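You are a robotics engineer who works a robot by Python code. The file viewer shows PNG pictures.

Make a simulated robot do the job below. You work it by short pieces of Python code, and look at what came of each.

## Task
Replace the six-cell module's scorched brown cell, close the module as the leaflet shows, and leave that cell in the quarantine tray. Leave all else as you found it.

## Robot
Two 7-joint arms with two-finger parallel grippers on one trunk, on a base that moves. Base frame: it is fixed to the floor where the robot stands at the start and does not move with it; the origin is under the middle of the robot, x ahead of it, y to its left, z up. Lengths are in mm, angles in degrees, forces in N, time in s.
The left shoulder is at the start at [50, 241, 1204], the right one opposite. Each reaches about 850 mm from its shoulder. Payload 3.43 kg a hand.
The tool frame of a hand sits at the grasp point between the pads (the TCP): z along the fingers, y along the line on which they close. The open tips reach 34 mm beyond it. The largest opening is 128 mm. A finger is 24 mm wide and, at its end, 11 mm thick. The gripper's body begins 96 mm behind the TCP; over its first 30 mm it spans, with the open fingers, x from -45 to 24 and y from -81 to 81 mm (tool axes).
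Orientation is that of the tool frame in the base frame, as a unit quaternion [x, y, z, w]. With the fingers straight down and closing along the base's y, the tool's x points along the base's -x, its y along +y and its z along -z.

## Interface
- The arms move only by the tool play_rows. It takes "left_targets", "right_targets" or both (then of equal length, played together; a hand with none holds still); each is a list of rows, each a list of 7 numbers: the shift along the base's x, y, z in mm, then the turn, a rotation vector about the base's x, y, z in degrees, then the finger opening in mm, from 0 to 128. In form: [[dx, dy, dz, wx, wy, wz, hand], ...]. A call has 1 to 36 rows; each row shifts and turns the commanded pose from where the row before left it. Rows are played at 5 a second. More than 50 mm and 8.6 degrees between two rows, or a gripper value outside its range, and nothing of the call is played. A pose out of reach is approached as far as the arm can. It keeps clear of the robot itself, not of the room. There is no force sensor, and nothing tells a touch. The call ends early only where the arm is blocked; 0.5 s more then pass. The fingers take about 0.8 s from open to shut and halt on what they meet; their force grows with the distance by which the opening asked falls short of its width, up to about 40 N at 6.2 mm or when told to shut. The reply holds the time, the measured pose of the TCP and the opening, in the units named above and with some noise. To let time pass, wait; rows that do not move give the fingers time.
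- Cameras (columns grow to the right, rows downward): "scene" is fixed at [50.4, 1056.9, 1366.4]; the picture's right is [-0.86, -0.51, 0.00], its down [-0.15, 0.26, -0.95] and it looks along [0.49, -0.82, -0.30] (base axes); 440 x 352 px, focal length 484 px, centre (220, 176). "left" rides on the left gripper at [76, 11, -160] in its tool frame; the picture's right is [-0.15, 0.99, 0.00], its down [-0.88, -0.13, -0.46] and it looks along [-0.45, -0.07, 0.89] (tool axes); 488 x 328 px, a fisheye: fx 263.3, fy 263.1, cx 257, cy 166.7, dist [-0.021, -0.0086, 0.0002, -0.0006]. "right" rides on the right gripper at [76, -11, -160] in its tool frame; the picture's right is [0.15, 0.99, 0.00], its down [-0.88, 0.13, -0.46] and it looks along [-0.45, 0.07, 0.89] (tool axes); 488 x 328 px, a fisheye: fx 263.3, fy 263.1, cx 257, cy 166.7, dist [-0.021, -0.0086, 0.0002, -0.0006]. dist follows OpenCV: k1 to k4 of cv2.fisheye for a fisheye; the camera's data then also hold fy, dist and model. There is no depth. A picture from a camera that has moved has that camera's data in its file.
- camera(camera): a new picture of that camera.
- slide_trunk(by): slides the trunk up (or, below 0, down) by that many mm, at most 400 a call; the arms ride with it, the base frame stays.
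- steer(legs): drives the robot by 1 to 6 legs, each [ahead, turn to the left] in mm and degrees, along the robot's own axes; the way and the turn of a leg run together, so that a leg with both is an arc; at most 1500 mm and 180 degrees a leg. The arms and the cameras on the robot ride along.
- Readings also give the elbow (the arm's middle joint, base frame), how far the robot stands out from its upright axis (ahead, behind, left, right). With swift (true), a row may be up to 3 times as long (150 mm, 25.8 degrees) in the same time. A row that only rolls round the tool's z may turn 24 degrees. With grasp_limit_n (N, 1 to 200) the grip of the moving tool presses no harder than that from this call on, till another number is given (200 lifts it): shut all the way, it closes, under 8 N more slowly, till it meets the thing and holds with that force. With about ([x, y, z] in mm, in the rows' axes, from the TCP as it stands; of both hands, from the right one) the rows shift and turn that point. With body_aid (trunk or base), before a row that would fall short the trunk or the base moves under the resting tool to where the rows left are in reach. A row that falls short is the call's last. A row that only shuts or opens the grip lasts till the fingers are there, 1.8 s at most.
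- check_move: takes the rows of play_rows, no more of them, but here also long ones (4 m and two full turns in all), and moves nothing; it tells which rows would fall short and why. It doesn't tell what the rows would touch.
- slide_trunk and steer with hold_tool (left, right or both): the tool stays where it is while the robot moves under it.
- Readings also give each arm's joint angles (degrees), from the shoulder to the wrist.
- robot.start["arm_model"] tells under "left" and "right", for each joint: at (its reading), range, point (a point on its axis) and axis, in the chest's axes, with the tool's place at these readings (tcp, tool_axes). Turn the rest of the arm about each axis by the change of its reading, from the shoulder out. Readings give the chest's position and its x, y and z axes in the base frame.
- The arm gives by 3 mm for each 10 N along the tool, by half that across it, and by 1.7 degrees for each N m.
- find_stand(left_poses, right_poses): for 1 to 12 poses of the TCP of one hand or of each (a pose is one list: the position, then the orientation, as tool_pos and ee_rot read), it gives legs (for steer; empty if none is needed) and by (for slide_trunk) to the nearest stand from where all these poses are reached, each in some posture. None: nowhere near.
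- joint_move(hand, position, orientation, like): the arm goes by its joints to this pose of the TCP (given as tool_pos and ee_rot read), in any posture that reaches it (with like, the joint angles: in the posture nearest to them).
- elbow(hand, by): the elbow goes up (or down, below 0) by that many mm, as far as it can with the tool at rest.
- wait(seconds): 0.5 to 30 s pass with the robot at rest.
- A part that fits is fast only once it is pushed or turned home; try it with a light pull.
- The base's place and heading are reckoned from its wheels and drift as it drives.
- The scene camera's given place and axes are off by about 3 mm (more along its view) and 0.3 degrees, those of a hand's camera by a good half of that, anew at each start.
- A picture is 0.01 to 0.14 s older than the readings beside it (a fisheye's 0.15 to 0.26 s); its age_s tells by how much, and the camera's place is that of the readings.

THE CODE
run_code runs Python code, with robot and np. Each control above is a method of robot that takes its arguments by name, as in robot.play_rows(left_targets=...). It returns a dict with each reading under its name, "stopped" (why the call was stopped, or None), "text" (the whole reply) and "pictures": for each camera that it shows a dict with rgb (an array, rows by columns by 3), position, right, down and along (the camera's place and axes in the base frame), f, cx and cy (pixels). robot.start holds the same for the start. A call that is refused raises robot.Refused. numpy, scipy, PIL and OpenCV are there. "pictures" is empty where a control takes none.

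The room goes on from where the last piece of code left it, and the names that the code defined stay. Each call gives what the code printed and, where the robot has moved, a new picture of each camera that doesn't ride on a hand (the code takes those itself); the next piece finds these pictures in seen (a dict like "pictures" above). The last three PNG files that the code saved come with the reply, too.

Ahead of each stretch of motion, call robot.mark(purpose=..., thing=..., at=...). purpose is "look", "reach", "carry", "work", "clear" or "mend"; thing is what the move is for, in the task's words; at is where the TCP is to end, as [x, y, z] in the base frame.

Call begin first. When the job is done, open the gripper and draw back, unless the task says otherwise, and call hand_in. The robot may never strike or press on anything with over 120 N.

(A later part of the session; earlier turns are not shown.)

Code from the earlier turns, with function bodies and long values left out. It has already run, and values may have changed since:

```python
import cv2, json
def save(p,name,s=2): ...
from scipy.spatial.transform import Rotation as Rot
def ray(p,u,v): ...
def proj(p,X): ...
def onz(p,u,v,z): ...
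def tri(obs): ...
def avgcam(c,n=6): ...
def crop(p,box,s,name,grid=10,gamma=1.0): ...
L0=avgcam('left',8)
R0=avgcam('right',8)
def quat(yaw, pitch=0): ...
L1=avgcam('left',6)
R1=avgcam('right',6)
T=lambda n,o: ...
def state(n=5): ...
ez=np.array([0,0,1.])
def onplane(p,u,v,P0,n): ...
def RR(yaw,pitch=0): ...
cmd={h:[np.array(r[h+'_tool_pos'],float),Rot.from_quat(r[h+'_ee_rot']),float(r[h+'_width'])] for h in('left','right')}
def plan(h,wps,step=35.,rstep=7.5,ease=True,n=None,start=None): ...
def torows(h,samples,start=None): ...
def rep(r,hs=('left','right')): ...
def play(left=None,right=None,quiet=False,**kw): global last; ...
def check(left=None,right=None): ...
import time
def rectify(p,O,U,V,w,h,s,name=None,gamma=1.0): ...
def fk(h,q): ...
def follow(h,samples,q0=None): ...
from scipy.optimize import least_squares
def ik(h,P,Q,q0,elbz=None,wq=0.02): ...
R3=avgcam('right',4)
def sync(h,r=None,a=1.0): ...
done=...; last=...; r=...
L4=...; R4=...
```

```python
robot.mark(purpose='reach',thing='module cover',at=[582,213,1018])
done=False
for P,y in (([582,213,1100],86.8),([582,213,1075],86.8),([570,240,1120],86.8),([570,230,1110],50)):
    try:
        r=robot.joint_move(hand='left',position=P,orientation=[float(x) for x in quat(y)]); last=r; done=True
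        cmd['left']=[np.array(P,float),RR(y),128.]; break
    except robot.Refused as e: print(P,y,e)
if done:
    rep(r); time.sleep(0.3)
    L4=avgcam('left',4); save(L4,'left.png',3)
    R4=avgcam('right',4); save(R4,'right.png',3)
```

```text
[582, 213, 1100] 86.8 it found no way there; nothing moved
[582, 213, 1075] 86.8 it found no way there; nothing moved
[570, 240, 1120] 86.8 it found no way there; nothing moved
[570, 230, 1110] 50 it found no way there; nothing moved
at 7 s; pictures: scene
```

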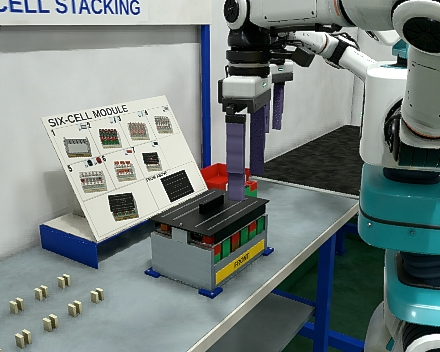

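```python
q0=np.array(last['left_joint angles']); p0=cmd['left'][0]
def sim(q0,q1,h='left'):
    Ps=[];Z=[];El=[]
    for s in np.linspace(0,1,21):
        p,R,pts=fk(h,q0+(q1-q0)*s); Ps.append(p); Z.append(np.degrees(np.arccos(-R[2,2]))); El.append(pts[3])
    Ps=np.array(Ps); a,b=Ps[0],Ps[-1]; d=(b-a)/np.linalg.norm(b-a)
    t=np.clip((Ps-a)@d,0,np.linalg.norm(b-a)); dev=np.linalg.norm(Ps-a-t[:,None]*d,axis=1).max()
    return round(dev),round(min(a[2],b[2])-Ps[:,2].min()),round(max(Z))
cands=[]
for P in ([582,213,1100],[520,320,1100],[480,400,1080],[470,440,1040],[440,480,1020],[480,450,980]):
    for y in (86.8,45):
        for dz in (120,200):
            q,e,el=ik('left',np.array(P,float),RR(y),np.array([100,45,-85,105,-80,95,-70.]),P[2]+dz)
            print(P,y,q,e,sim(q0,q)); cands.append((P,y,q))
```

```text
[582, 213, 1100] 86.8 [ 92.  22. -68.  93. -87. 113. -36.] 0.0 (97, 33, 30)
[582, 213, 1100] 86.8 [109.  25. -92.  93. -72.  96. -39.] 0.0 (76, 10, 38)
[582, 213, 1100] 45 [ 92.  22. -68.  93. -87. 113. -78.] 0.0 (97, 33, 30)
[582, 213, 1100] 45 [109.  25. -92.  93. -72.  96. -81.] 0.0 (76, 10, 38)
[520, 320, 1100] 86.8 [ 92.  45. -68. 108. -81. 112. -42.] 0.0 (78, 20, 22)
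[520, 320, 1100] 86.8 [116.  47. -97. 108. -70.  96. -47.] 0.0 (61, 14, 30)
[520, 320, 1100] 45 [ 92.  45. -68. 108. -81. 112. -84.] 0.0 (78, 20, 22)
[520, 320, 1100] 45 [116.  47. -97. 108. -70.  96. -88.] 0.0 (61, 14, 30)
[480, 400, 1080] 86.8 [ 86.  61. -63. 113. -82. 112. -54.] 0.0 (85, 9, 15)
[480, 400, 1080] 86.8 [ 120.   62. -105.  113.  -73.   96.  -57.] 0.0 (74, 11, 24)
[480, 400, 1080] 45 [ 86.  61. -63. 113. -82. 112. -95.] 0.0 (85, 9, 15)
[480, 400, 1080] 45 [ 120.   62. -105.  113.  -73.   96.  -99.] 0.0 (74, 11, 24)
[470, 440, 1040] 86.8 [ 67.  65. -49. 114. -90. 113. -62.] 0.0 (86, 0, 9)
[470, 440, 1040] 86.8 [108.  70. -97. 114. -81.  96. -63.] 0.0 (81, 3, 17)
[470, 440, 1040] 45 [  67.   65.  -49.  114.  -90.  113. -104.] 0.0 (86, 0, 9)
[470, 440, 1040] 45 [ 108.   70.  -97.  114.  -81.   96. -105.] 0.0 (81, 3, 17)
[440, 480, 1020] 86.8 [ 48.  70. -30. 116. -94. 113. -70.] 0.0 (71, 0, 4)
[440, 480, 1020] 86.8 [102.  79. -94. 116. -84.  97. -70.] 0.0 (76, 0, 12)
[440, 480, 1020] 45 [  48.   70.  -30.  116.  -94.  113. -112.] 0.0 (71, 0, 4)
[440, 480, 1020] 45 [ 102.   79.  -94.  116.  -84.   97. -112.] 0.0 (76, 0, 12)
[480, 450, 980] 86.8 [  47.   59.  -33.  112. -104.  114.  -68.] 0.0 (92, 0, 6)
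[480, 450, 980] 86.8 [ 76.  69. -72. 112. -92.  97. -65.] 0.0 (88, 0, 11)
[480, 450, 980] 45 [  47.   59.  -33.  112. -104.  114. -109.] 0.0 (92, 0, 6)
[480, 450, 980] 45 [  76.   69.  -72.  112.  -92.   97. -107.] 0.0 (88, 0, 11)
at 7 s; pictures: none, as the robot has not moved
```

```python
robot.mark(purpose='reach',thing='module cover',at=[582,213,1018])
done=False
for P,y,q in cands[4:20]:
    try:
        r=robot.joint_move(hand='left',position=P,orientation=[float(x) for x in quat(y)],like=q.tolist()); last=r; done=True
        cmd['left']=[np.array(P,float),RR(y),128.]; break
    except robot.Refused as e: print(P,y,q,e)
if done:
    rep(r); time.sleep(0.3)
    L4=avgcam('left',4); save(L4,'left.png',3)
```

```text
left pos [520.1, 320.9, 1098.9] err [ 0.1  0.9 -1.1] rot err [0.2 0.2 0.2] w 128.0 j [95, 45, -71, 108, -80, 111, -42]
right pos [593.1, -108.7, 1129.7] err [ 3.1  1.3 -0.3] rot err [ 0.2  0.1 -0.2] w 45.0 j [117, 54, -90, 113, -67, 103, -94]
t 10.6 stopped None chest z 1203.9
at 11 s; pictures: scene, left.png
```

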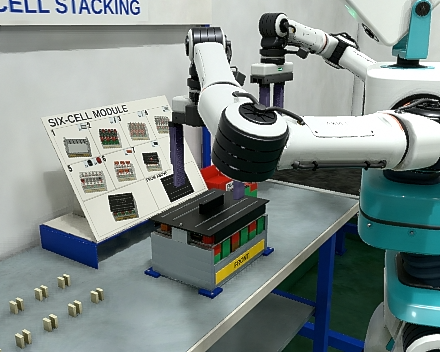

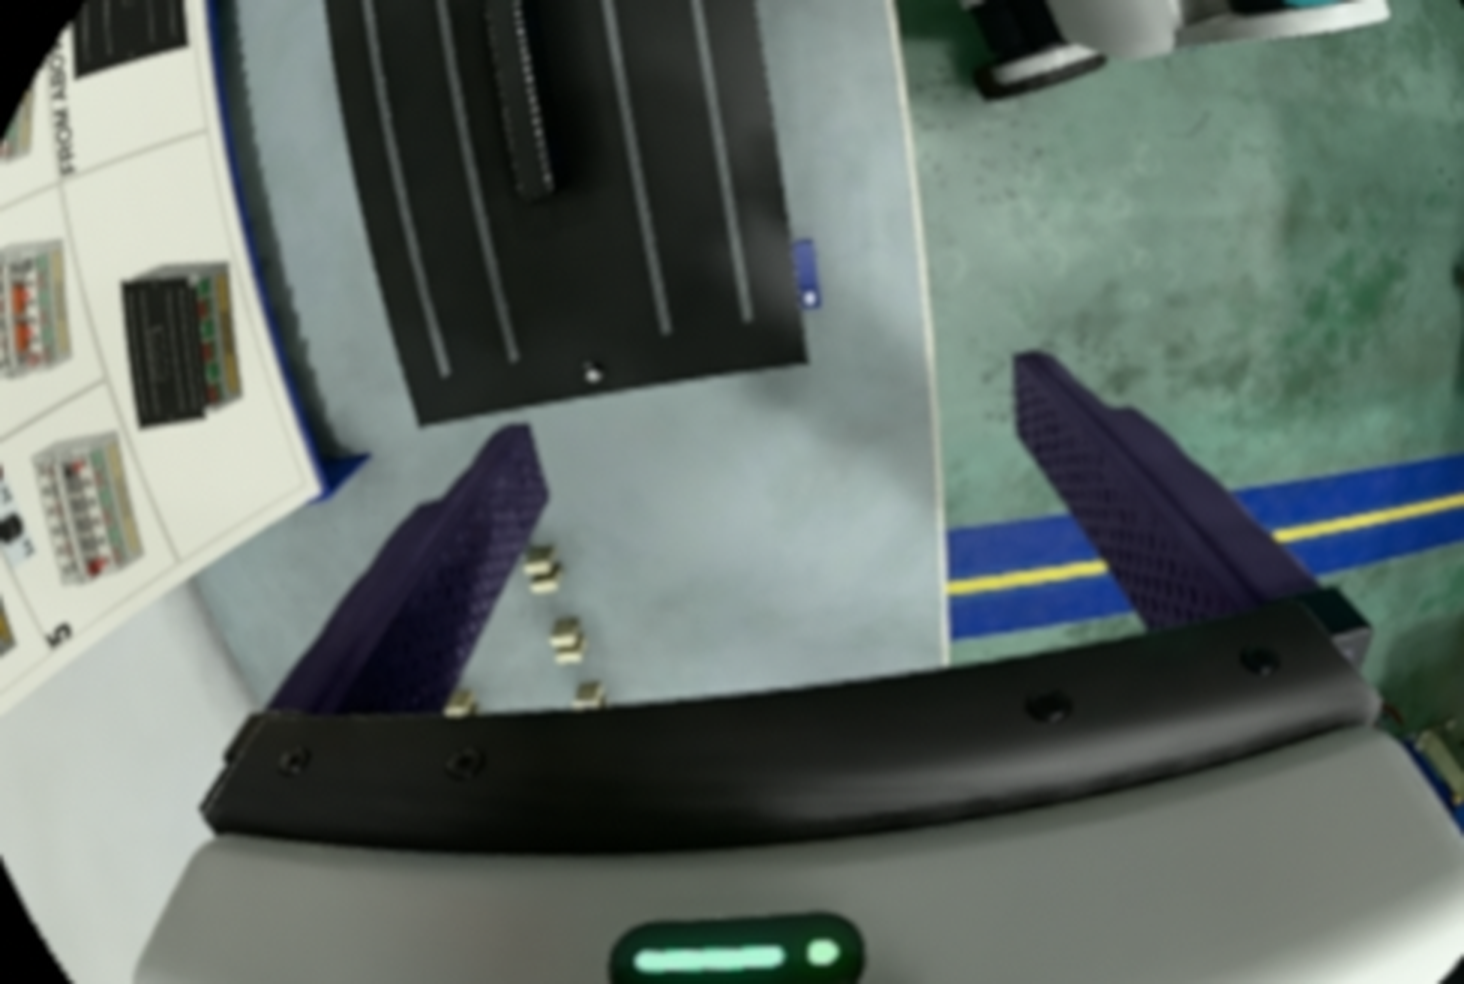

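```python
robot.mark(purpose='reach',thing='module cover',at=[582,212,1018])
r=play(left=plan('left',[([581,212,1062],RR(86.8),44)]))
time.sleep(0.4)
L5=avgcam('left',4); save(L5,'left.png',3)
crop(L4,(100,0,290,150),7,'a.png',gamma=0.7)
crop(R3,(345,15,488,160),8,'b.png',gamma=0.7)
```

```text
left pos [582.3, 211.3, 1062.6] err [ 1.3 -0.7  0.6] rot err [0.4 0.2 0.3] w 44.2 j [99, 25, -84, 95, -81, 99, -36]
t 12.0 stopped None chest z 1201.0
at 12 s; pictures: scene, left.png, a.png, b.png
```

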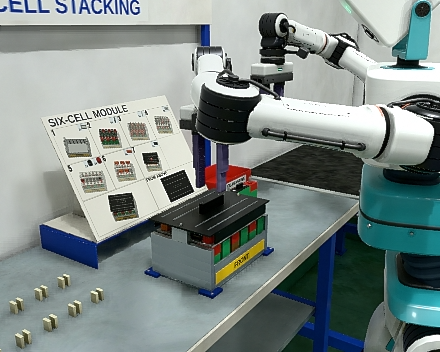

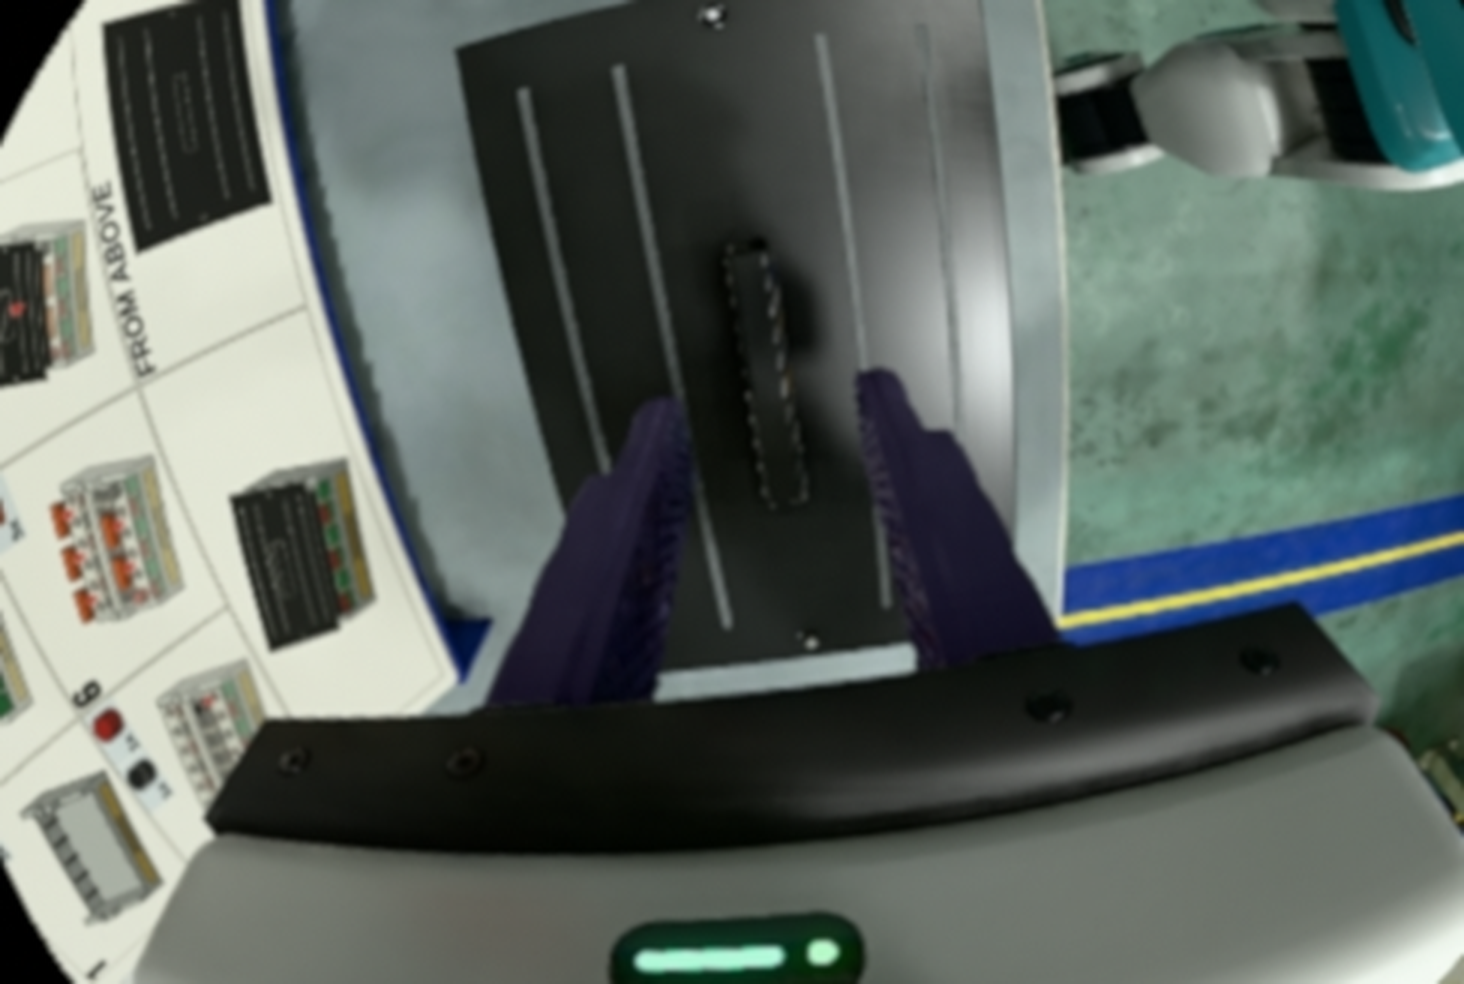

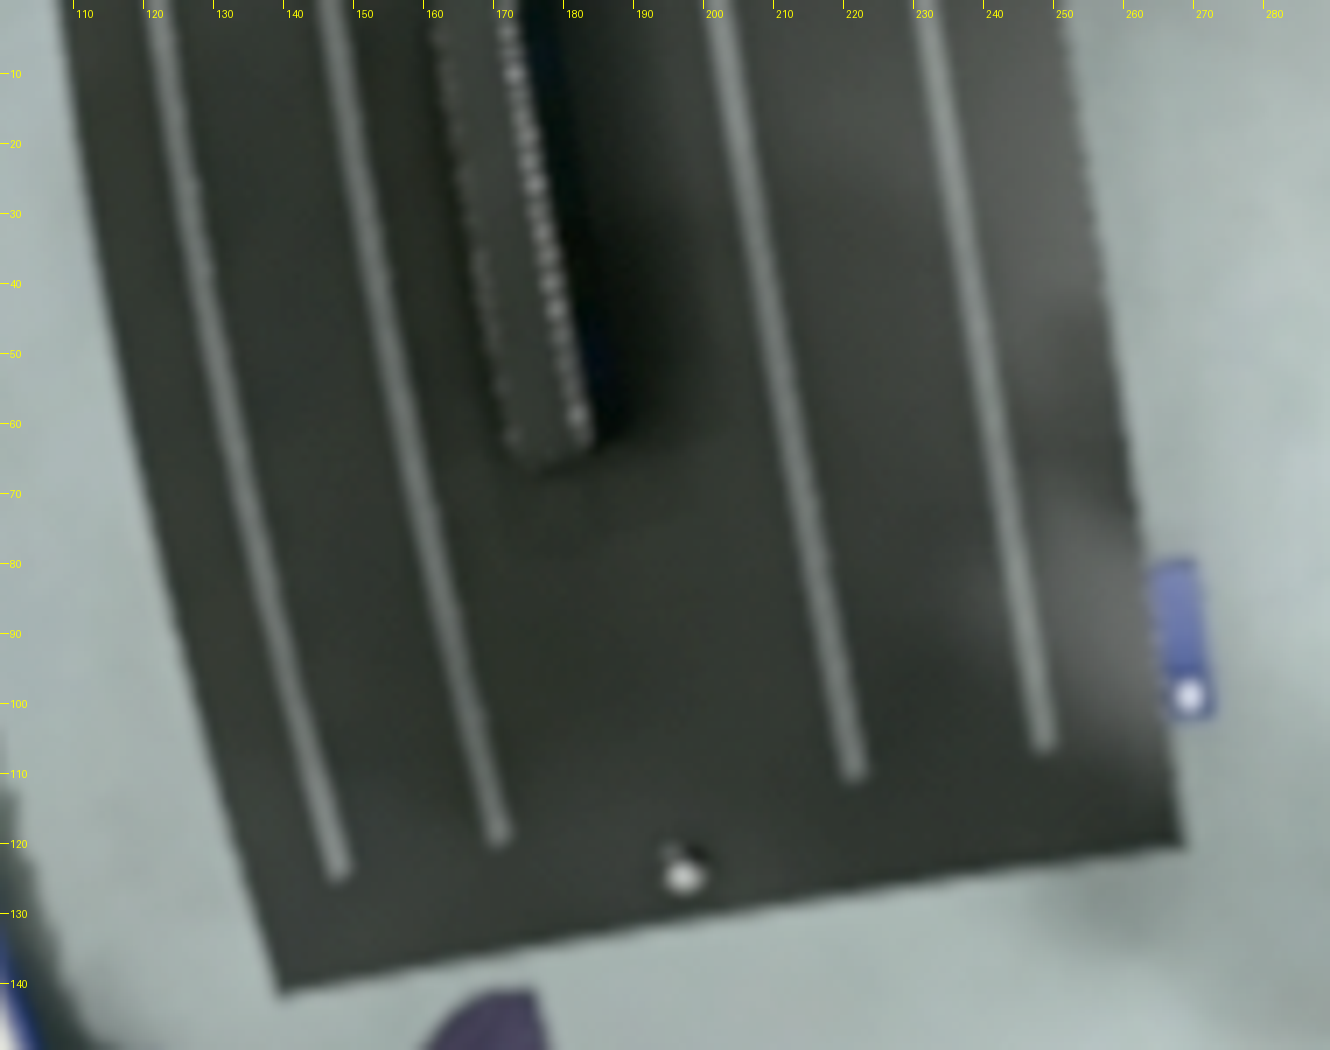

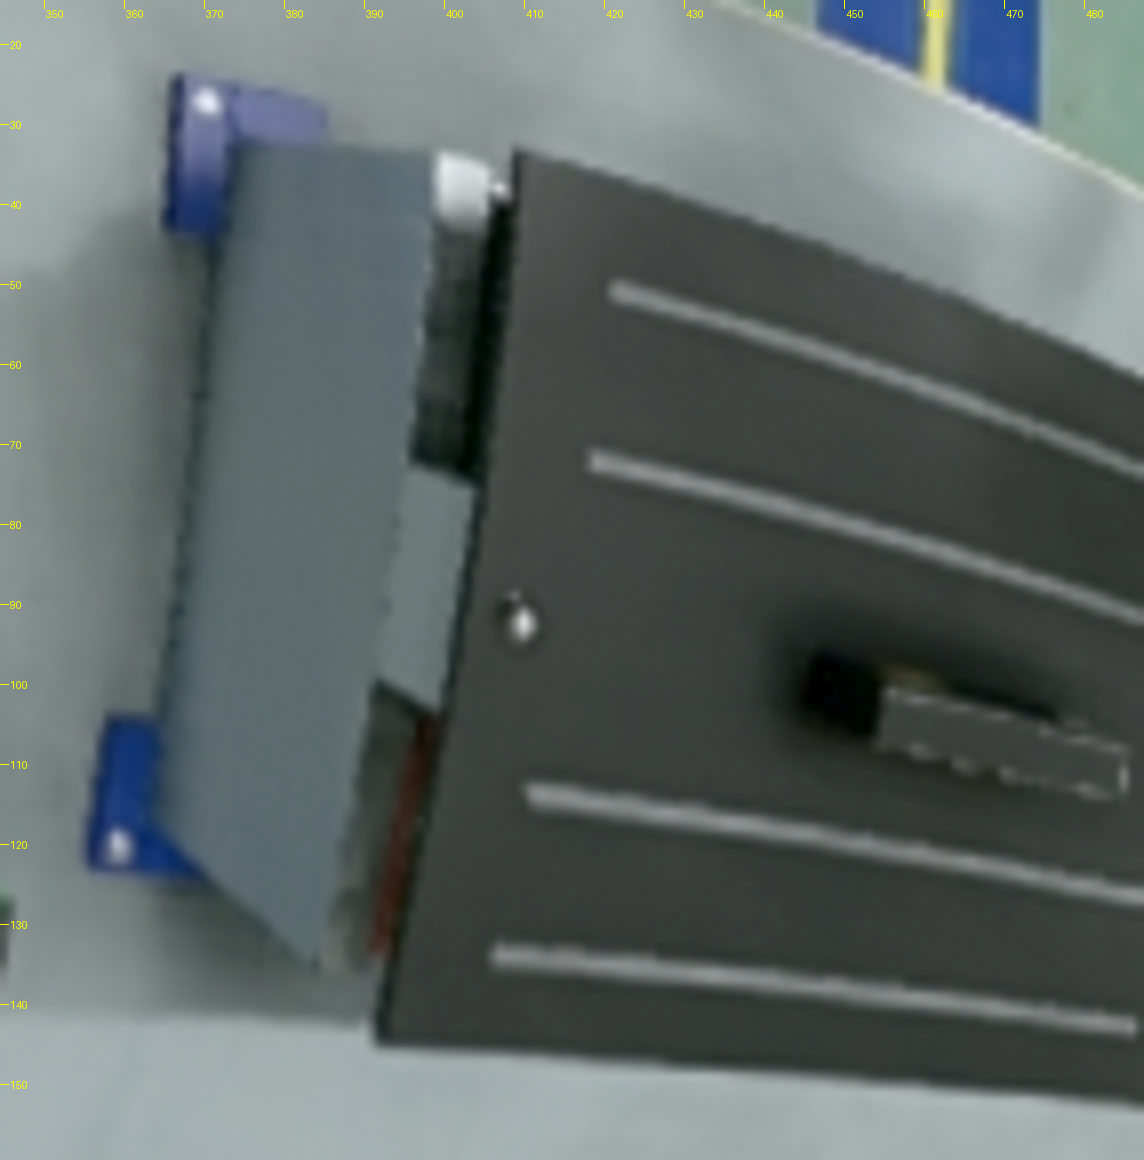

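```python
crop(L5,(140,0,345,120),7,'a.png',gamma=0.7)
crop(L5,(180,110,345,230),8,'b.png',gamma=0.6)
crop(R3,(230,95,365,155),10,'c.png',gamma=0.7)
```

```text
at 12 s; pictures: a.png, b.png, c.png
```

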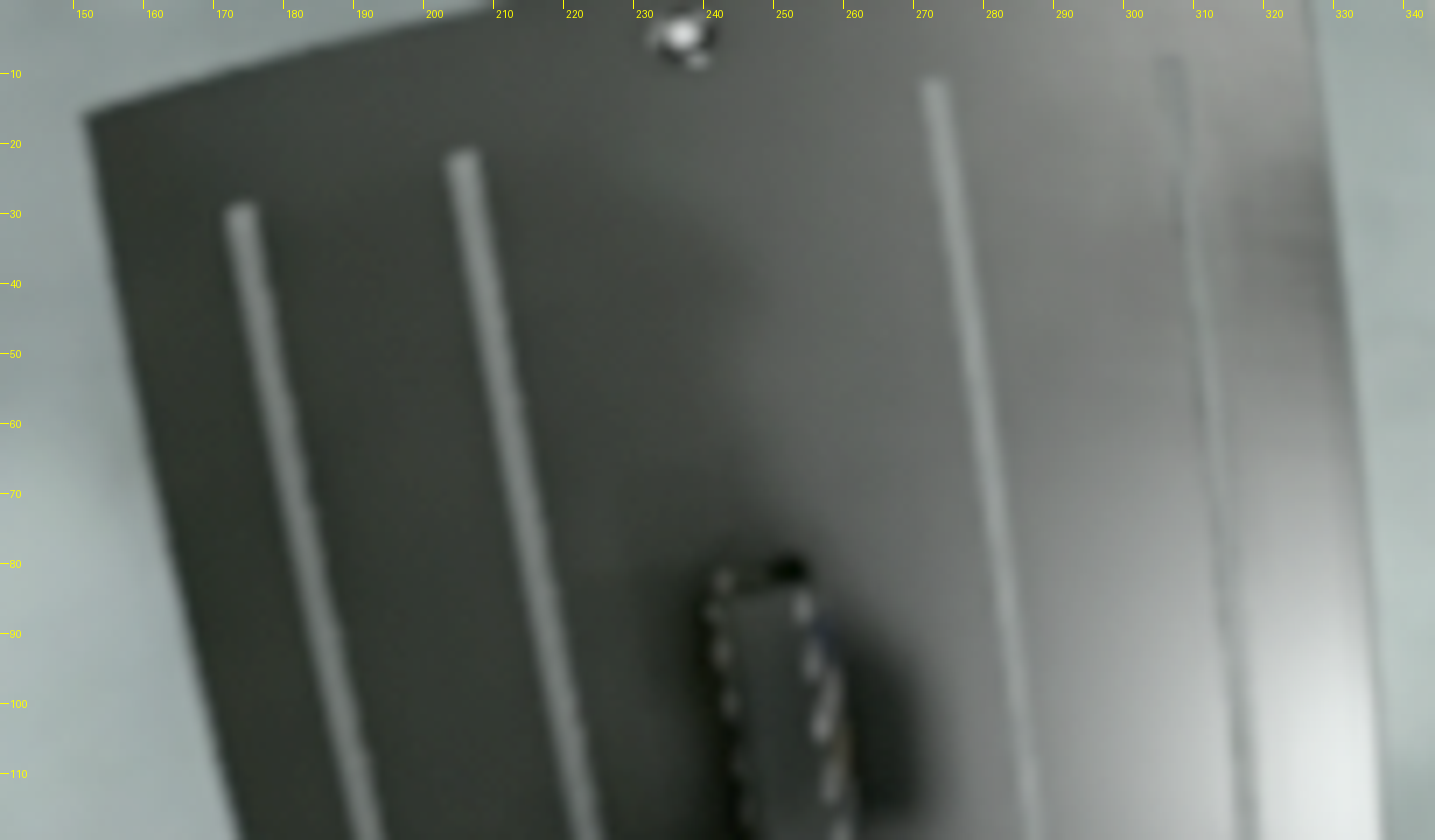

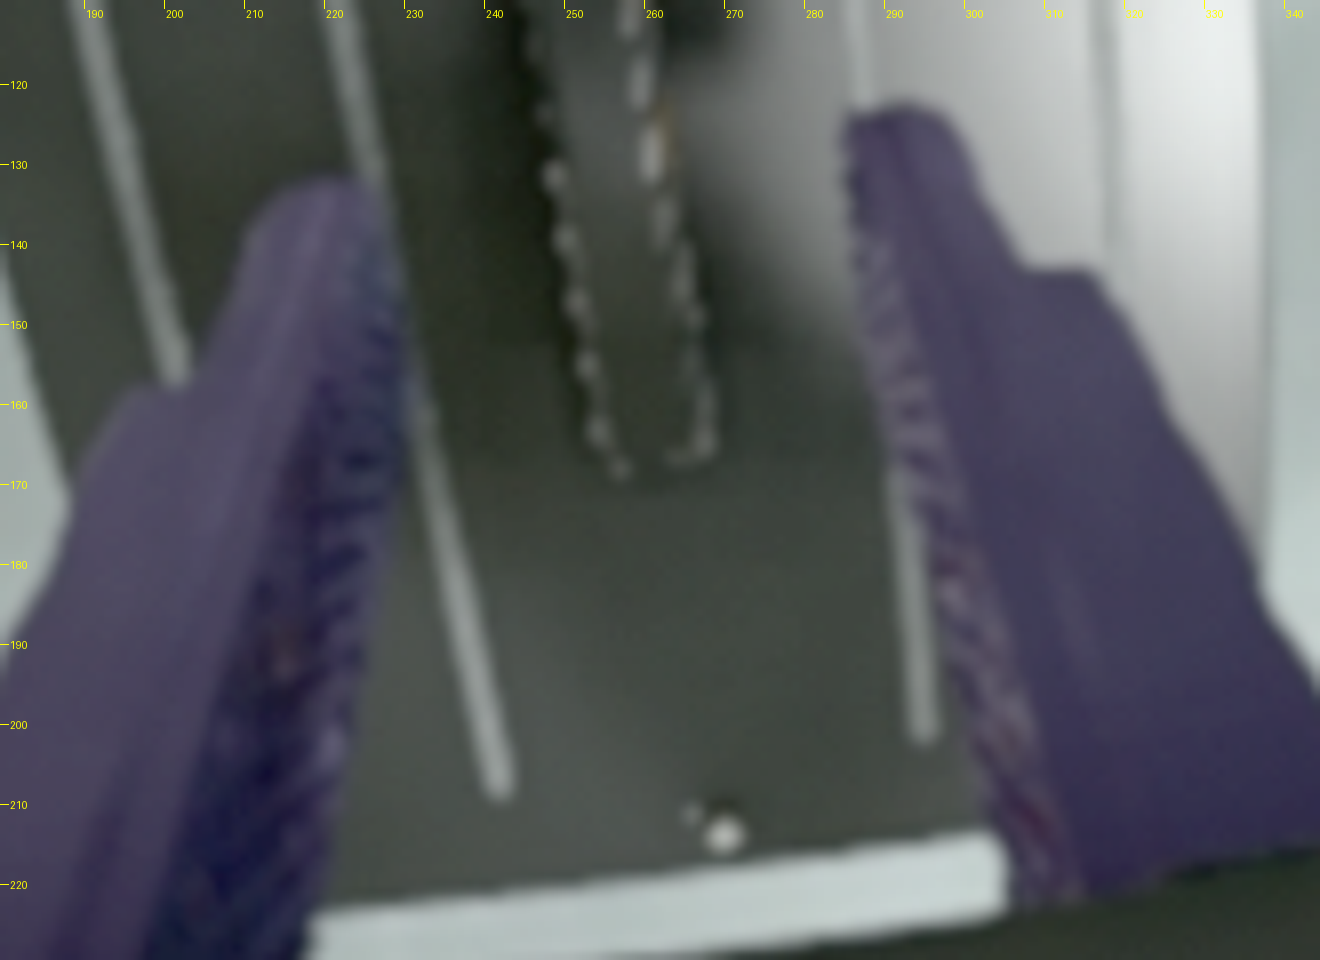

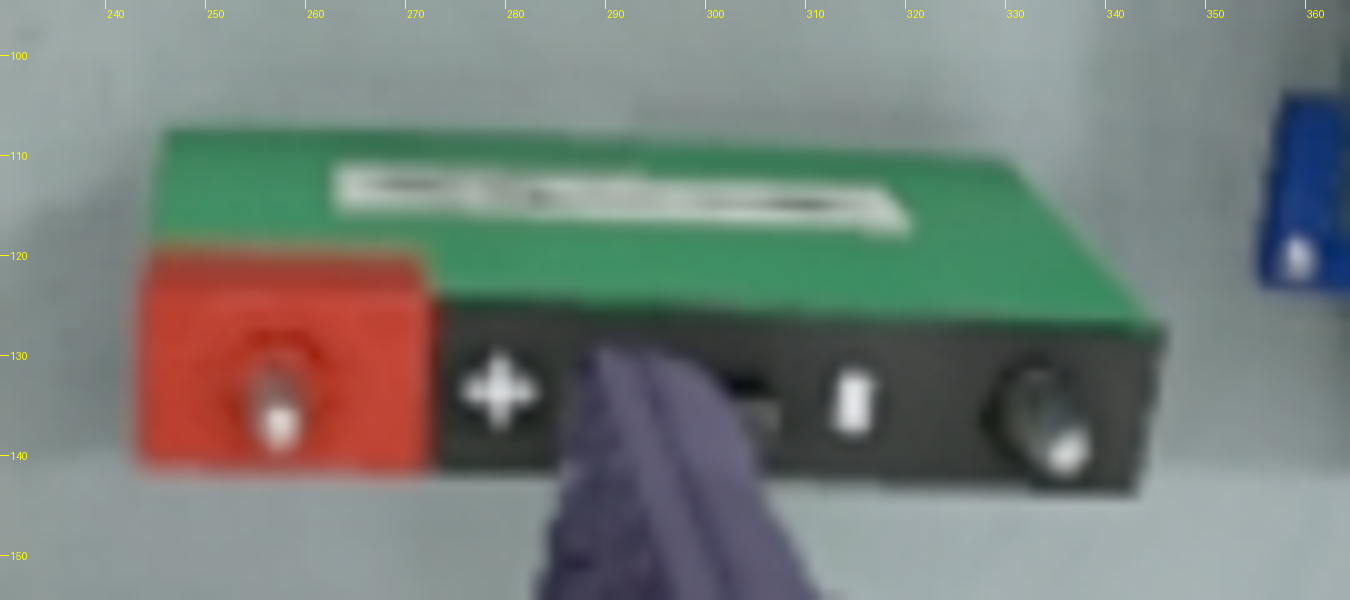

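```python
PIC={'R1':('right',R1),'L1':('left',L1),'R3':('right',R3),'L4':('left',L4),'L5':('left',L5)}
OBS={'R1':dict(FRs=(250.1,59.1),FLs=(362.7,118.7),BRs=(212.5,139.6),pinR=(230,125.2),cFL=(387,144.8),cBR=(204.8,167.3),cBL=(333.7,219.6),s1R=(255.3,89.3),s1L=(372.2,150.2),s2R=(245.8,108.8),s3R=(228.5,145.2),s3L=(341.5,194.7),s4R=(220.5,162.2),s4L=(331.8,208.5),hR=(277.4,151),hL=(325,172.3),studP=(104.3,119.6),plus=(123.8,123.5),spR=(124.3,94.6),spL=(188.5,122.3)),
'L1':dict(FRs=(104.3,125.5),FLs=(219,139),pinR=(82.8,194.5),pinL=(197,216.2),cFR=(73,152.7),s1R=(82.3,164.9),s1L=(192.3,183),s2R=(84.7,180.5),s2L=(192,199.5),s3R=(90.3,207.8),s3L=(191.5,228),studP=(34.2,203),studM=(66,212.5),plus=(46.2,201.7),minus=(60.8,206.3),spR=(51,176)),
'R3':dict(FRs=(370.3,27),BRs=(359.3,120.2),pinR=(409.9,92.2),cFR=(408.8,33),cBR=(391.2,145.2),s1R=(420.7,50.4),s2R=(418,72),s3R=(410.3,113.6),s4R=(406,133.8),hR=(454.7,103.8),hL=(485,111),studP=(257.5,137.2),studM=(335.8,139.6),plus=(279.4,133.5),minus=(314.8,134.8),spR=(245.8,107.2),spL=(330.3,110.3)),
'L4':dict(FLs=(269.5,98.8),pinL=(197.3,124.7),cFL=(269,120.8),cBL=(139.3,142),s1L=(249,107.3),s2L=(221.8,111.4),s3L=(171,120.4),s4L=(148.2,125.5),hL=(178.3,65.8)),
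'L5':dict(pinR=(237,4.3),pinL=(270,213.8),cBR=(151.3,16),s4R=(173.8,28.5),s3R=(205.4,21),s2R=(272.8,10.7),s1R=(306.7,7.5),s3L=(242.3,209.6),s2L=(295.1,202.6),hR=(248,84),hL=(261.7,168.3))}
def adj(p,m):
    B=np.array([p['right'],p['down'],p['along']]).T
    U,_,Vt=np.linalg.svd(B); B=U@Vt
    q=dict(p); q['position']=p['position']+B@m[:3]
    B2=B@Rot.from_rotvec(np.radians(m[3:6])).as_matrix()
    q['right'],q['down'],q['along']=B2.T
    return q
MOUNT={'left':np.zeros(6),'right':np.zeros(6)}
def bundle(show=True):
    global PT,CAM
    names=sorted({n for o in OBS.values() for n in o if sum(n in oo for oo in OBS.values())>1}); pics=list(OBS)
    X0=np.array([tri([(PIC[k][1],*OBS[k][n]) for k in pics if n in OBS[k]])[0] for n in names])
    idx={k:[i for i,n in enumerate(names) if n in OBS[k]] for k in pics}
    uv={k:np.array([OBS[k][names[i]] for i in idx[k]]) for k in pics}
    sm=np.array([1.5]*3+[.22]*3); sp=np.array([.6]*3+[.12]*3)
    def un(x):
        return {'left':x[:6],'right':x[6:12]},x[12:12+6*len(pics)].reshape(-1,6),x[12+6*len(pics):].reshape(-1,3)
    def res(x):
        M,E,X=un(x); out=[M['left']/sm,M['right']/sm,(E/sp).ravel()]
        for j,k in enumerate(pics):
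            q=adj(PIC[k][1],M[PIC[k][0]]+E[j]); out.append(((proj(q,X[idx[k]])-uv[k])/0.4).ravel())
        return np.concatenate(out)
    s=least_squares(res,np.r_[np.zeros(12+6*len(pics)),X0.ravel()],loss='soft_l1',f_scale=2)
    M,E,X=un(s.x); MOUNT.update(M); PT=dict(zip(names,X))
    CAM={k:adj(PIC[k][1],M[PIC[k][0]]+E[j]) for j,k in enumerate(pics)}
    if show:
        print({k:v.round(2) for k,v in M.items()})
        for j,k in enumerate(pics):
            e=proj(CAM[k],X[idx[k]])-uv[k]; print(k,E[j].round(2),'rms',np.sqrt((e**2).mean()).round(2),[(names[i],ee.round(1).tolist()) for i,ee in zip(idx[k],e) if np.abs(ee).max()>1])
bundle()
for n,X in PT.items(): print(n,X.round(1))
```

```text
{'left': array([ 2.26,  0.79, -0.04,  0.01, -0.05,  0.12]), 'right': array([ 0.44,  0.41,  0.66, -0.26,  0.09,  0.12])}
R1 [-0.11 -0.16 -0.2   0.21 -0.04  0.12] rms 0.23 []
L1 [-0.02  0.24 -0.15 -0.01 -0.04 -0.  ] rms 0.15 []
R3 [ 0.18  0.23  0.31 -0.7   0.06 -0.07] rms 0.17 []
L4 [ 0.43  0.11  0.01 -0.05  0.05  0.04] rms 0.12 []
L5 [-0.09 -0.22  0.13  0.06 -0.02  0.  ] rms 0.13 []
BRs [656.9  80.9 857.7]
FLs [500.8 337.6 856.7]
FRs [486.3  91.4 857.7]
cBL [666.8 325.2 979.8]
cBR [654.   85.6 977.9]
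cFL [506.9 333.4 982.7]
cFR [493.2  94.2 979.2]
hL [ 582.3  250.5 1003.9]
hR [ 577.9  171.1 1004.5]
minus [652.  -22.5 941.5]
pinL [585.7 320.2 984.6]
pinR [573.5  99.5 984.7]
plus [649.3 -74.  940.8]
s1L [525.3 314.  982.3]
s1R [513.8 112.9 982.3]
s2L [555.4 312.3 982.1]
s2R [544.2 111.3 982.3]
s3L [615.4 308.8 982.4]
s3R [604.2 107.5 981.7]
s4L [646.1 307.7 981.5]
s4R [634.4 105.8 981.4]
spL [640.7  24.5 854.1]
spR [ 632.6 -123.4  852.7]
studM [653.5   5.2 956.7]
studP [ 646.9 -105.3  958.4]
at 12 s; pictures: none, as the robot has not moved
```

```python
def relcam(h,p,r):
    global last
    keep=last; last=r; P,R,_=fk(h,r[h+'_joint angles']); last=keep
    Q=Rot.from_quat(r[h+'_ee_rot'])
    print(h,'reading-fk',(np.array(r[h+'_tool_pos'])-P).round(2),(Q*Rot.from_matrix(R).inv()).as_rotvec(degrees=True).round(2))
    print('  cam in fk tool',(R.T@(p['position']-P)).round(1),(R.T@p['right']).round(4),(R.T@p['along']).round(4))
relcam('left',P_['left'] if 'P_' in globals() else L0,robot.start); relcam('right',R0,robot.start)
Rn=avgcam('right',1)
relcam('left',L5,last); relcam('right',Rn,last)
print(last['text'])
```

```text
left reading-fk [ 0.28  0.19 -0.33] [-0.14 -0.02 -0.07]
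  cam in fk tool [  75.5   11.4 -160.8] [-0.1476  0.989   0.002 ] [-0.4499 -0.069   0.8904]
right reading-fk [ 1.23 -0.44 -0.18] [-0.03 -0.06 -0.08]
  cam in fk tool [  76.8   -9.2 -159. ] [1.465e-01 9.892e-01 6.000e-04] [-0.4519  0.0664  0.8896]
left reading-fk [ 0.43 -0.86  0.86] [ 0.12 -0.08 -0.02]
  cam in fk tool [  75.8   11.7 -160.7] [-1.469e-01  9.892e-01 -5.000e-04] [-0.4518 -0.0668  0.8896]
right reading-fk [ 1.75 -0.45 -1.21] [ 0.03  0.04 -0.05]
  cam in fk tool [  75.4  -10.8 -159.7] [ 1.448e-01  9.895e-01 -3.000e-04] [-0.4498  0.0661  0.8907]
clock: 12.0
left_tool_pos: [582.3, 211.3, 1062.6]
left_ee_rot: [-0.689, 0.725, 0.004, 0.001]
left_width: 44.2
left_joint angles: [99.2, 25.1, -84.4, 94.8, -80.7, 99.1, -36.3]
left_elbow: [405.8, 447.0, 1250.5]
right_tool_pos: [593.1, -108.6, 1129.6]
right_ee_rot: [0.089, 0.996, 0.002, -0.001]
right_width: 45.0
right_joint angles: [116.8, 53.6, -90.2, 113.0, -66.5, 102.9, -93.5]
right_elbow: [504.2, -386.0, 1291.8]
left joints allow a turn about the tool's z of: [130.0, -210.0]
trunk travel left (down, up): [-375.0, 26.0]
robot x, y, heading: [170.0, 22.2, 14.1]
stands out: [520.0, 280.0, 415.0, 539.0]
chest position: [165.8, 21.2, 1201.0]
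chest axes: [[0.9694, 0.2456, 0.0], [-0.2456, 0.9694, 0.0], [0.0, 0.0, 1.0]]
at 12 s; pictures: none, as the robot has not moved
```

```python
def blob(p,u,v,r=3,dark=False):
    g=p['rgb'].astype(float).min(2)
    for _ in range(4):
        u0,v0=int(round(u)),int(round(v)); w=g[max(v0-r,0):v0+r+1,u0-r:u0+r+1]
        w=np.clip(w-(w.min()+0.5*(w.max()-w.min())),0,None)
        V,U=np.mgrid[max(v0-r,0):v0+r+1,u0-r:u0+r+1]; u,v=(U*w).sum()/w.sum(),(V*w).sum()/w.sum()
    return round(u,2),round(v,2)
Rn=avgcam('right',4)
for n in ('FRs','BRs','plus','minus','studP','pinR'):
    print(n,blob(R3,*OBS['R3'][n]),blob(Rn,*OBS['R3'][n]))
for p in (R3,Rn): print(p['position'],p['along'],p['right'],p['age_s'])
save(Rn,'right.png',3)
```

```text
FRs (np.float64(370.38), np.float64(27.21)) (np.float64(371.38), np.float64(26.96))
BRs (np.float64(359.34), np.float64(120.1)) (np.float64(354.66), np.float64(122.04))
plus (np.float64(279.47), np.float64(133.46)) (np.float64(282.2), np.float64(137.43))
minus (np.float64(314.88), np.float64(134.79)) (np.float64(317.52), np.float64(138.75))
studP (np.float64(257.54), np.float64(136.86)) (np.float64(260.36), np.float64(141.12))
pinR (np.float64(410.02), np.float64(92.36)) (np.float64(411.87), np.float64(95.62))
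[ 515.1 -105.8 1290.9] [ 0.45338945 -0.00769982 -0.89127926] [0.0310997  0.99949035 0.00719993] 0.224
[ 515.4 -106.1 1290.6] [ 0.45357474 -0.01099939 -0.89115036] [0.03199936 0.99947989 0.00399992] 0.237
at 12 s; pictures: right.png
```

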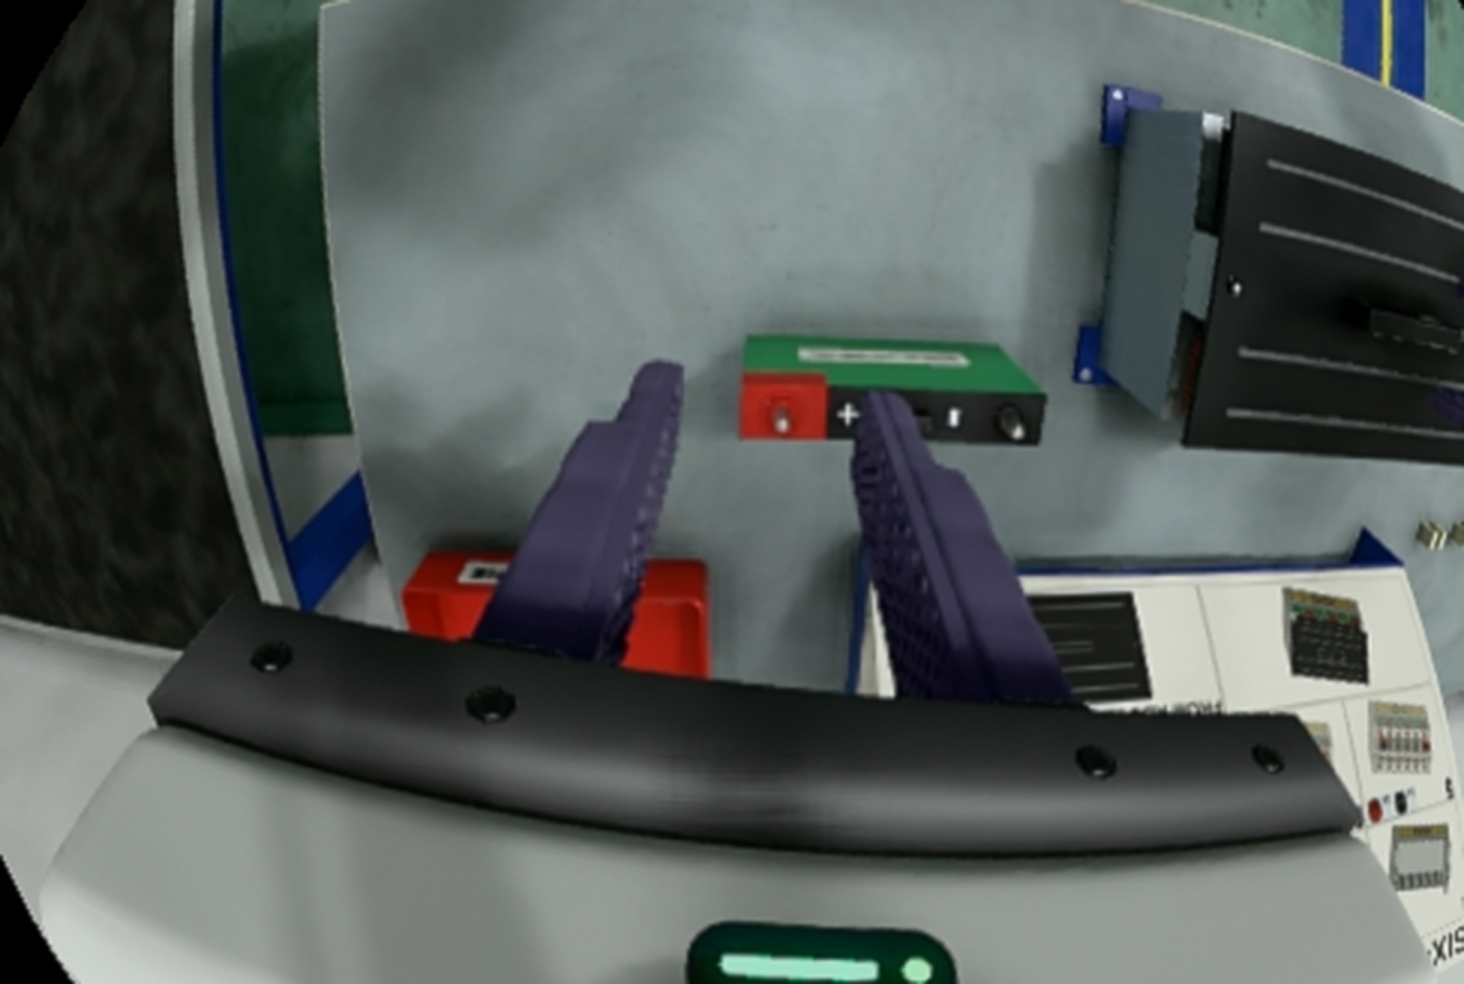

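```python
last=robot.wait(seconds=0.5); rep(last)
L5n=avgcam('left',4); Rn=avgcam('right',4)
def track(p0,p1,uv,r=7,s=8):
    g0=cv2.cvtColor(p0['rgb'],cv2.COLOR_RGB2GRAY); g1=cv2.cvtColor(p1['rgb'],cv2.COLOR_RGB2GRAY)
    a=np.array([uv],np.float32).reshape(-1,1,2)
    b,st,er=cv2.calcOpticalFlowPyrLK(g0,g1,a,None,winSize=(2*r+1,2*r+1),maxLevel=2)
    return tuple(map(float,b.ravel().round(2)))
o={n:track(L5,L5n,uv) for n,uv in OBS['L5'].items()}; print({n:np.round(np.subtract(o[n],OBS['L5'][n]),1).tolist() for n in o}); OBS['L5']=o; PIC['L5']=('left',L5n)
o={n:track(R3,Rn,uv) for n,uv in OBS['R3'].items() if n!='hL'}; print({n:np.round(np.subtract(o[n],OBS['R3'][n]),1).tolist() for n in o}); OBS['R3']=o; PIC['R3']=('right',Rn)
bundle()
for n,X in PT.items(): print(n,X.round(1))
```

```text
left pos [582.1, 211.6, 1062.8] err [ 1.1 -0.4  0.8] rot err [0.3 0.2 0.3] w 44.2 j [99, 25, -84, 95, -81, 99, -36]
right pos [593.1, -108.7, 1129.5] err [ 3.1  1.3 -0.5] rot err [ 0.2  0.2 -0.2] w 45.0 j [117, 54, -90, 113, -66, 103, -94]
t 12.5 stopped None chest z 1201.0
{'pinR': [1.2, 0.1], 'pinL': [0.5, 0.1], 'cBR': [1.2, -0.1], 's4R': [1.3, 0.2], 's3R': [1.2, 0.0], 's2R': [1.1, 0.4], 's1R': [0.8, -0.3], 's3L': [0.7, -0.1], 's2L': [0.7, 0.2], 'hR': [1.4, 0.5], 'hL': [-1.2, 0.8]}
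{'FRs': [1.4, 4.1], 'BRs': [1.9, 4.0], 'pinR': [1.7, 3.2], 'cFR': [1.1, 3.4], 'cBR': [1.8, 3.8], 's1R': [1.3, 3.2], 's2R': [1.5, 3.3], 's3R': [2.1, 3.4], 's4R': [2.5, 3.3], 'hR': [6.3, 3.8], 'studP': [2.4, 4.4], 'studM': [2.2, 4.5], 'plus': [2.6, 4.1], 'minus': [2.5, 4.0], 'spR': [2.2, 4.2], 'spL': [2.1, 4.6]}
{'left': array([ 1.95,  0.39, -0.28, -0.03, -0.09, -0.05]), 'right': array([ 0.02,  0.65,  0.84, -0.09,  0.01,  0.08])}
R1 [-0.06  0.12 -0.11  0.05  0.01  0.05] rms 0.43 [('hL', [-0.2, 1.1]), ('hR', [-0.2, 2.3])]
L1 [-0.01  0.18 -0.1  -0.02 -0.04  0.01] rms 0.15 []
R3 [ 0.06 -0.02  0.24 -0.08 -0.   -0.02] rms 0.17 []
L4 [ 0.42  0.05  0.13 -0.01  0.09  0.  ] rms 0.14 []
L5 [-0.12 -0.17 -0.08  0.02 -0.07 -0.03] rms 0.27 []
BRs [657.6  80.5 858.5]
FLs [501.3 336.8 856.3]
FRs [487.4  90.7 858.2]
cBL [667.8 325.4 978.8]
cBR [654.5  85.1 978.1]
cFL [507.2 332.8 982.6]
cFR [494.   93.2 979.3]
hL [ 583.7  250.5 1003. ]
hR [ 576.8  169.3 1015.4]
minus [652.2 -22.2 943. ]
pinL [586.  319.7 984.6]
pinR [573.9  98.9 985.2]
plus [649.4 -73.4 942.9]
s1L [525.7 313.4 982.1]
s1R [514.4 112.  982.7]
s2L [555.7 311.8 982. ]
s2R [544.7 110.8 982.7]
s3L [615.6 308.4 982.3]
s3R [604.4 107.1 982.7]
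s4L [647.  307.7 980.7]
s4R [634.3 105.7 982.8]
spL [641.7  24.4 855.7]
spR [ 633.2 -123.   854.8]
studM [654.6   5.  957.9]
studP [ 647.4 -105.   960. ]
at 13 s; pictures: scene
```

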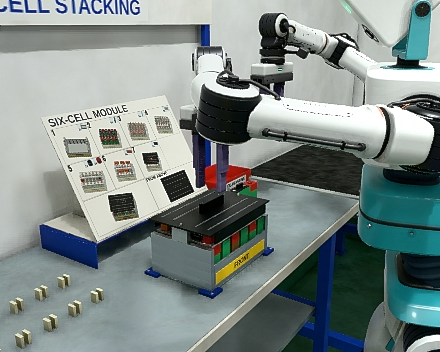

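```python
yaw0=-3.17
ex=np.array([np.cos(np.radians(yaw0)),np.sin(np.radians(yaw0)),0]); ey=np.array([-ex[1],ex[0],0])
C0=np.array([580.1,209.5,0])
def M(a,b,z): return C0+a*ex+b*ey+z*ez
def toM(X): X=np.asarray(X)-C0; return np.array([X@ex,X@ey,X[2]]).round(1)
def meas(h,r=None):
    r=r or last
    P,R,_=fk(h,r[h+'_joint angles']); Q=Rot.from_quat(r[h+'_ee_rot'])
    Qf=Rot.from_matrix(R); Qm=Rot.from_rotvec(0.5*(Q*Qf.inv()).as_rotvec())*Qf
    return 0.5*(P+np.array(r[h+'_tool_pos'])),Qm
def sync(h,a=1.0):
    p,Q=meas(h)
    cmd[h][0]=cmd[h][0]+a*(p-cmd[h][0]); cmd[h][1]=Rot.from_rotvec(a*(Q*cmd[h][1].inv()).as_rotvec())*cmd[h][1]
def hold(s,n=2,w=None):
    P,Q,W=s[-1]; return s+[(P,Q,W if w is None else w)]*n
def here(h,w=None,n=1): return [(cmd[h][0],cmd[h][1],cmd[h][2] if w is None else w)]*n
sync('left'); sync('right')
RL=RR(90+yaw0); RRt=RR(-90+yaw0)
robot.mark(purpose='reach',thing='module cover',at=M(0,0,1020).round().tolist())
s=plan('left',[(M(0,0,1020),RL,30)],step=15)
r=play(left=hold(s,1))
r=play(left=here('left',0,2))
G_cover=meas('left'); print(G_cover[0])
last=robot.wait(seconds=0.5); rep(last,['left'])
L6=avgcam('left',4); save(L6,'left.png',3)
```

```text
left pos [579.2, 209.3, 1018.7] err [-0.9 -0.2 -1.3] rot err [-0.2 -0.1 -0.2] w 29.4 j [95, 26, -87, 98, -85, 95, -36]
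t 13.8 stopped None chest z 1201.0
left pos [580.9, 209.6, 1019.9] err [ 0.8  0.1 -0.1] rot err [-0.3 -0.2 -0.1] w 11.6 j [95, 26, -86, 98, -85, 95, -36]
t 14.8 stopped None chest z 1202.4
[ 580.85082987  209.33754243 1020.27849452]
left pos [580.8, 209.6, 1019.9] err [ 0.7  0.1 -0.1] rot err [-0.3 -0.2 -0.1] w 11.5 j [95, 26, -86, 98, -85, 95, -36]
t 15.3 stopped None chest z 1202.4
at 15 s; pictures: scene, left.png
```

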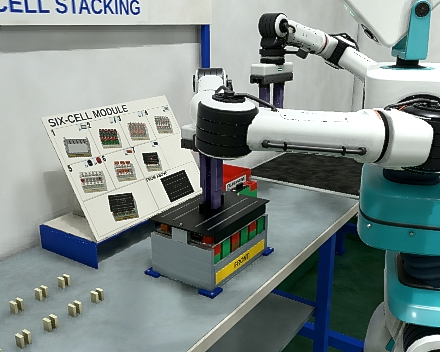

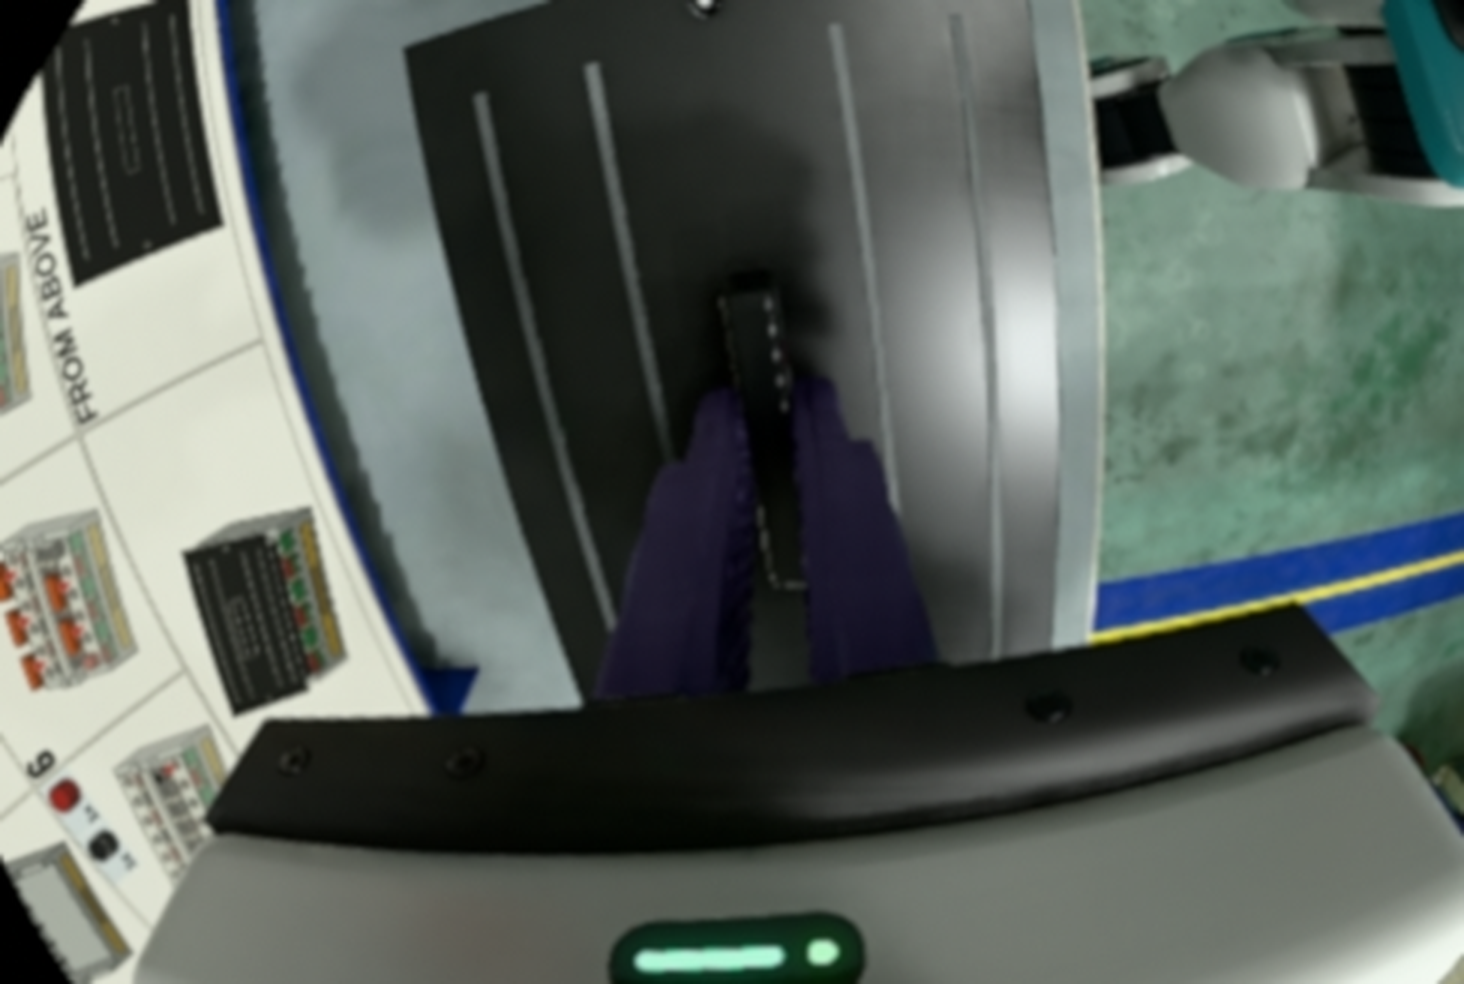

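```python
G_cover=meas('left'); CMD_cover=[cmd['left'][0].copy(),cmd['left'][1]]
def vert(h,dzs,w=None):
    p,Q,W=cmd[h]; return [(p+ez*d,Q,W if w is None else w) for d in np.cumsum(dzs)]
robot.mark(purpose='work',thing='module cover',at=M(0,0,1065).round().tolist())
r=play(left=vert('left',[2,3,4,6,10,12,8,0,0]))
L7=avgcam('left',4); save(L7,'left.png',2)
S7=avgcam('scene',4); crop(S7,(135,155,285,305),8,'b.png')
R7=avgcam('right',4); crop(R7,(345,15,488,160),8,'c.png',gamma=0.7)
```

```text
left pos [580.4, 210.6, 1065.4] err [0.3 1.1 0.4] rot err [-0.2 -0.1 -0.2] w 11.5 j [99, 26, -84, 96, -81, 99, -36]
t 17.3 stopped None chest z 1202.4
at 17 s; pictures: scene, left.png, b.png, c.png
```

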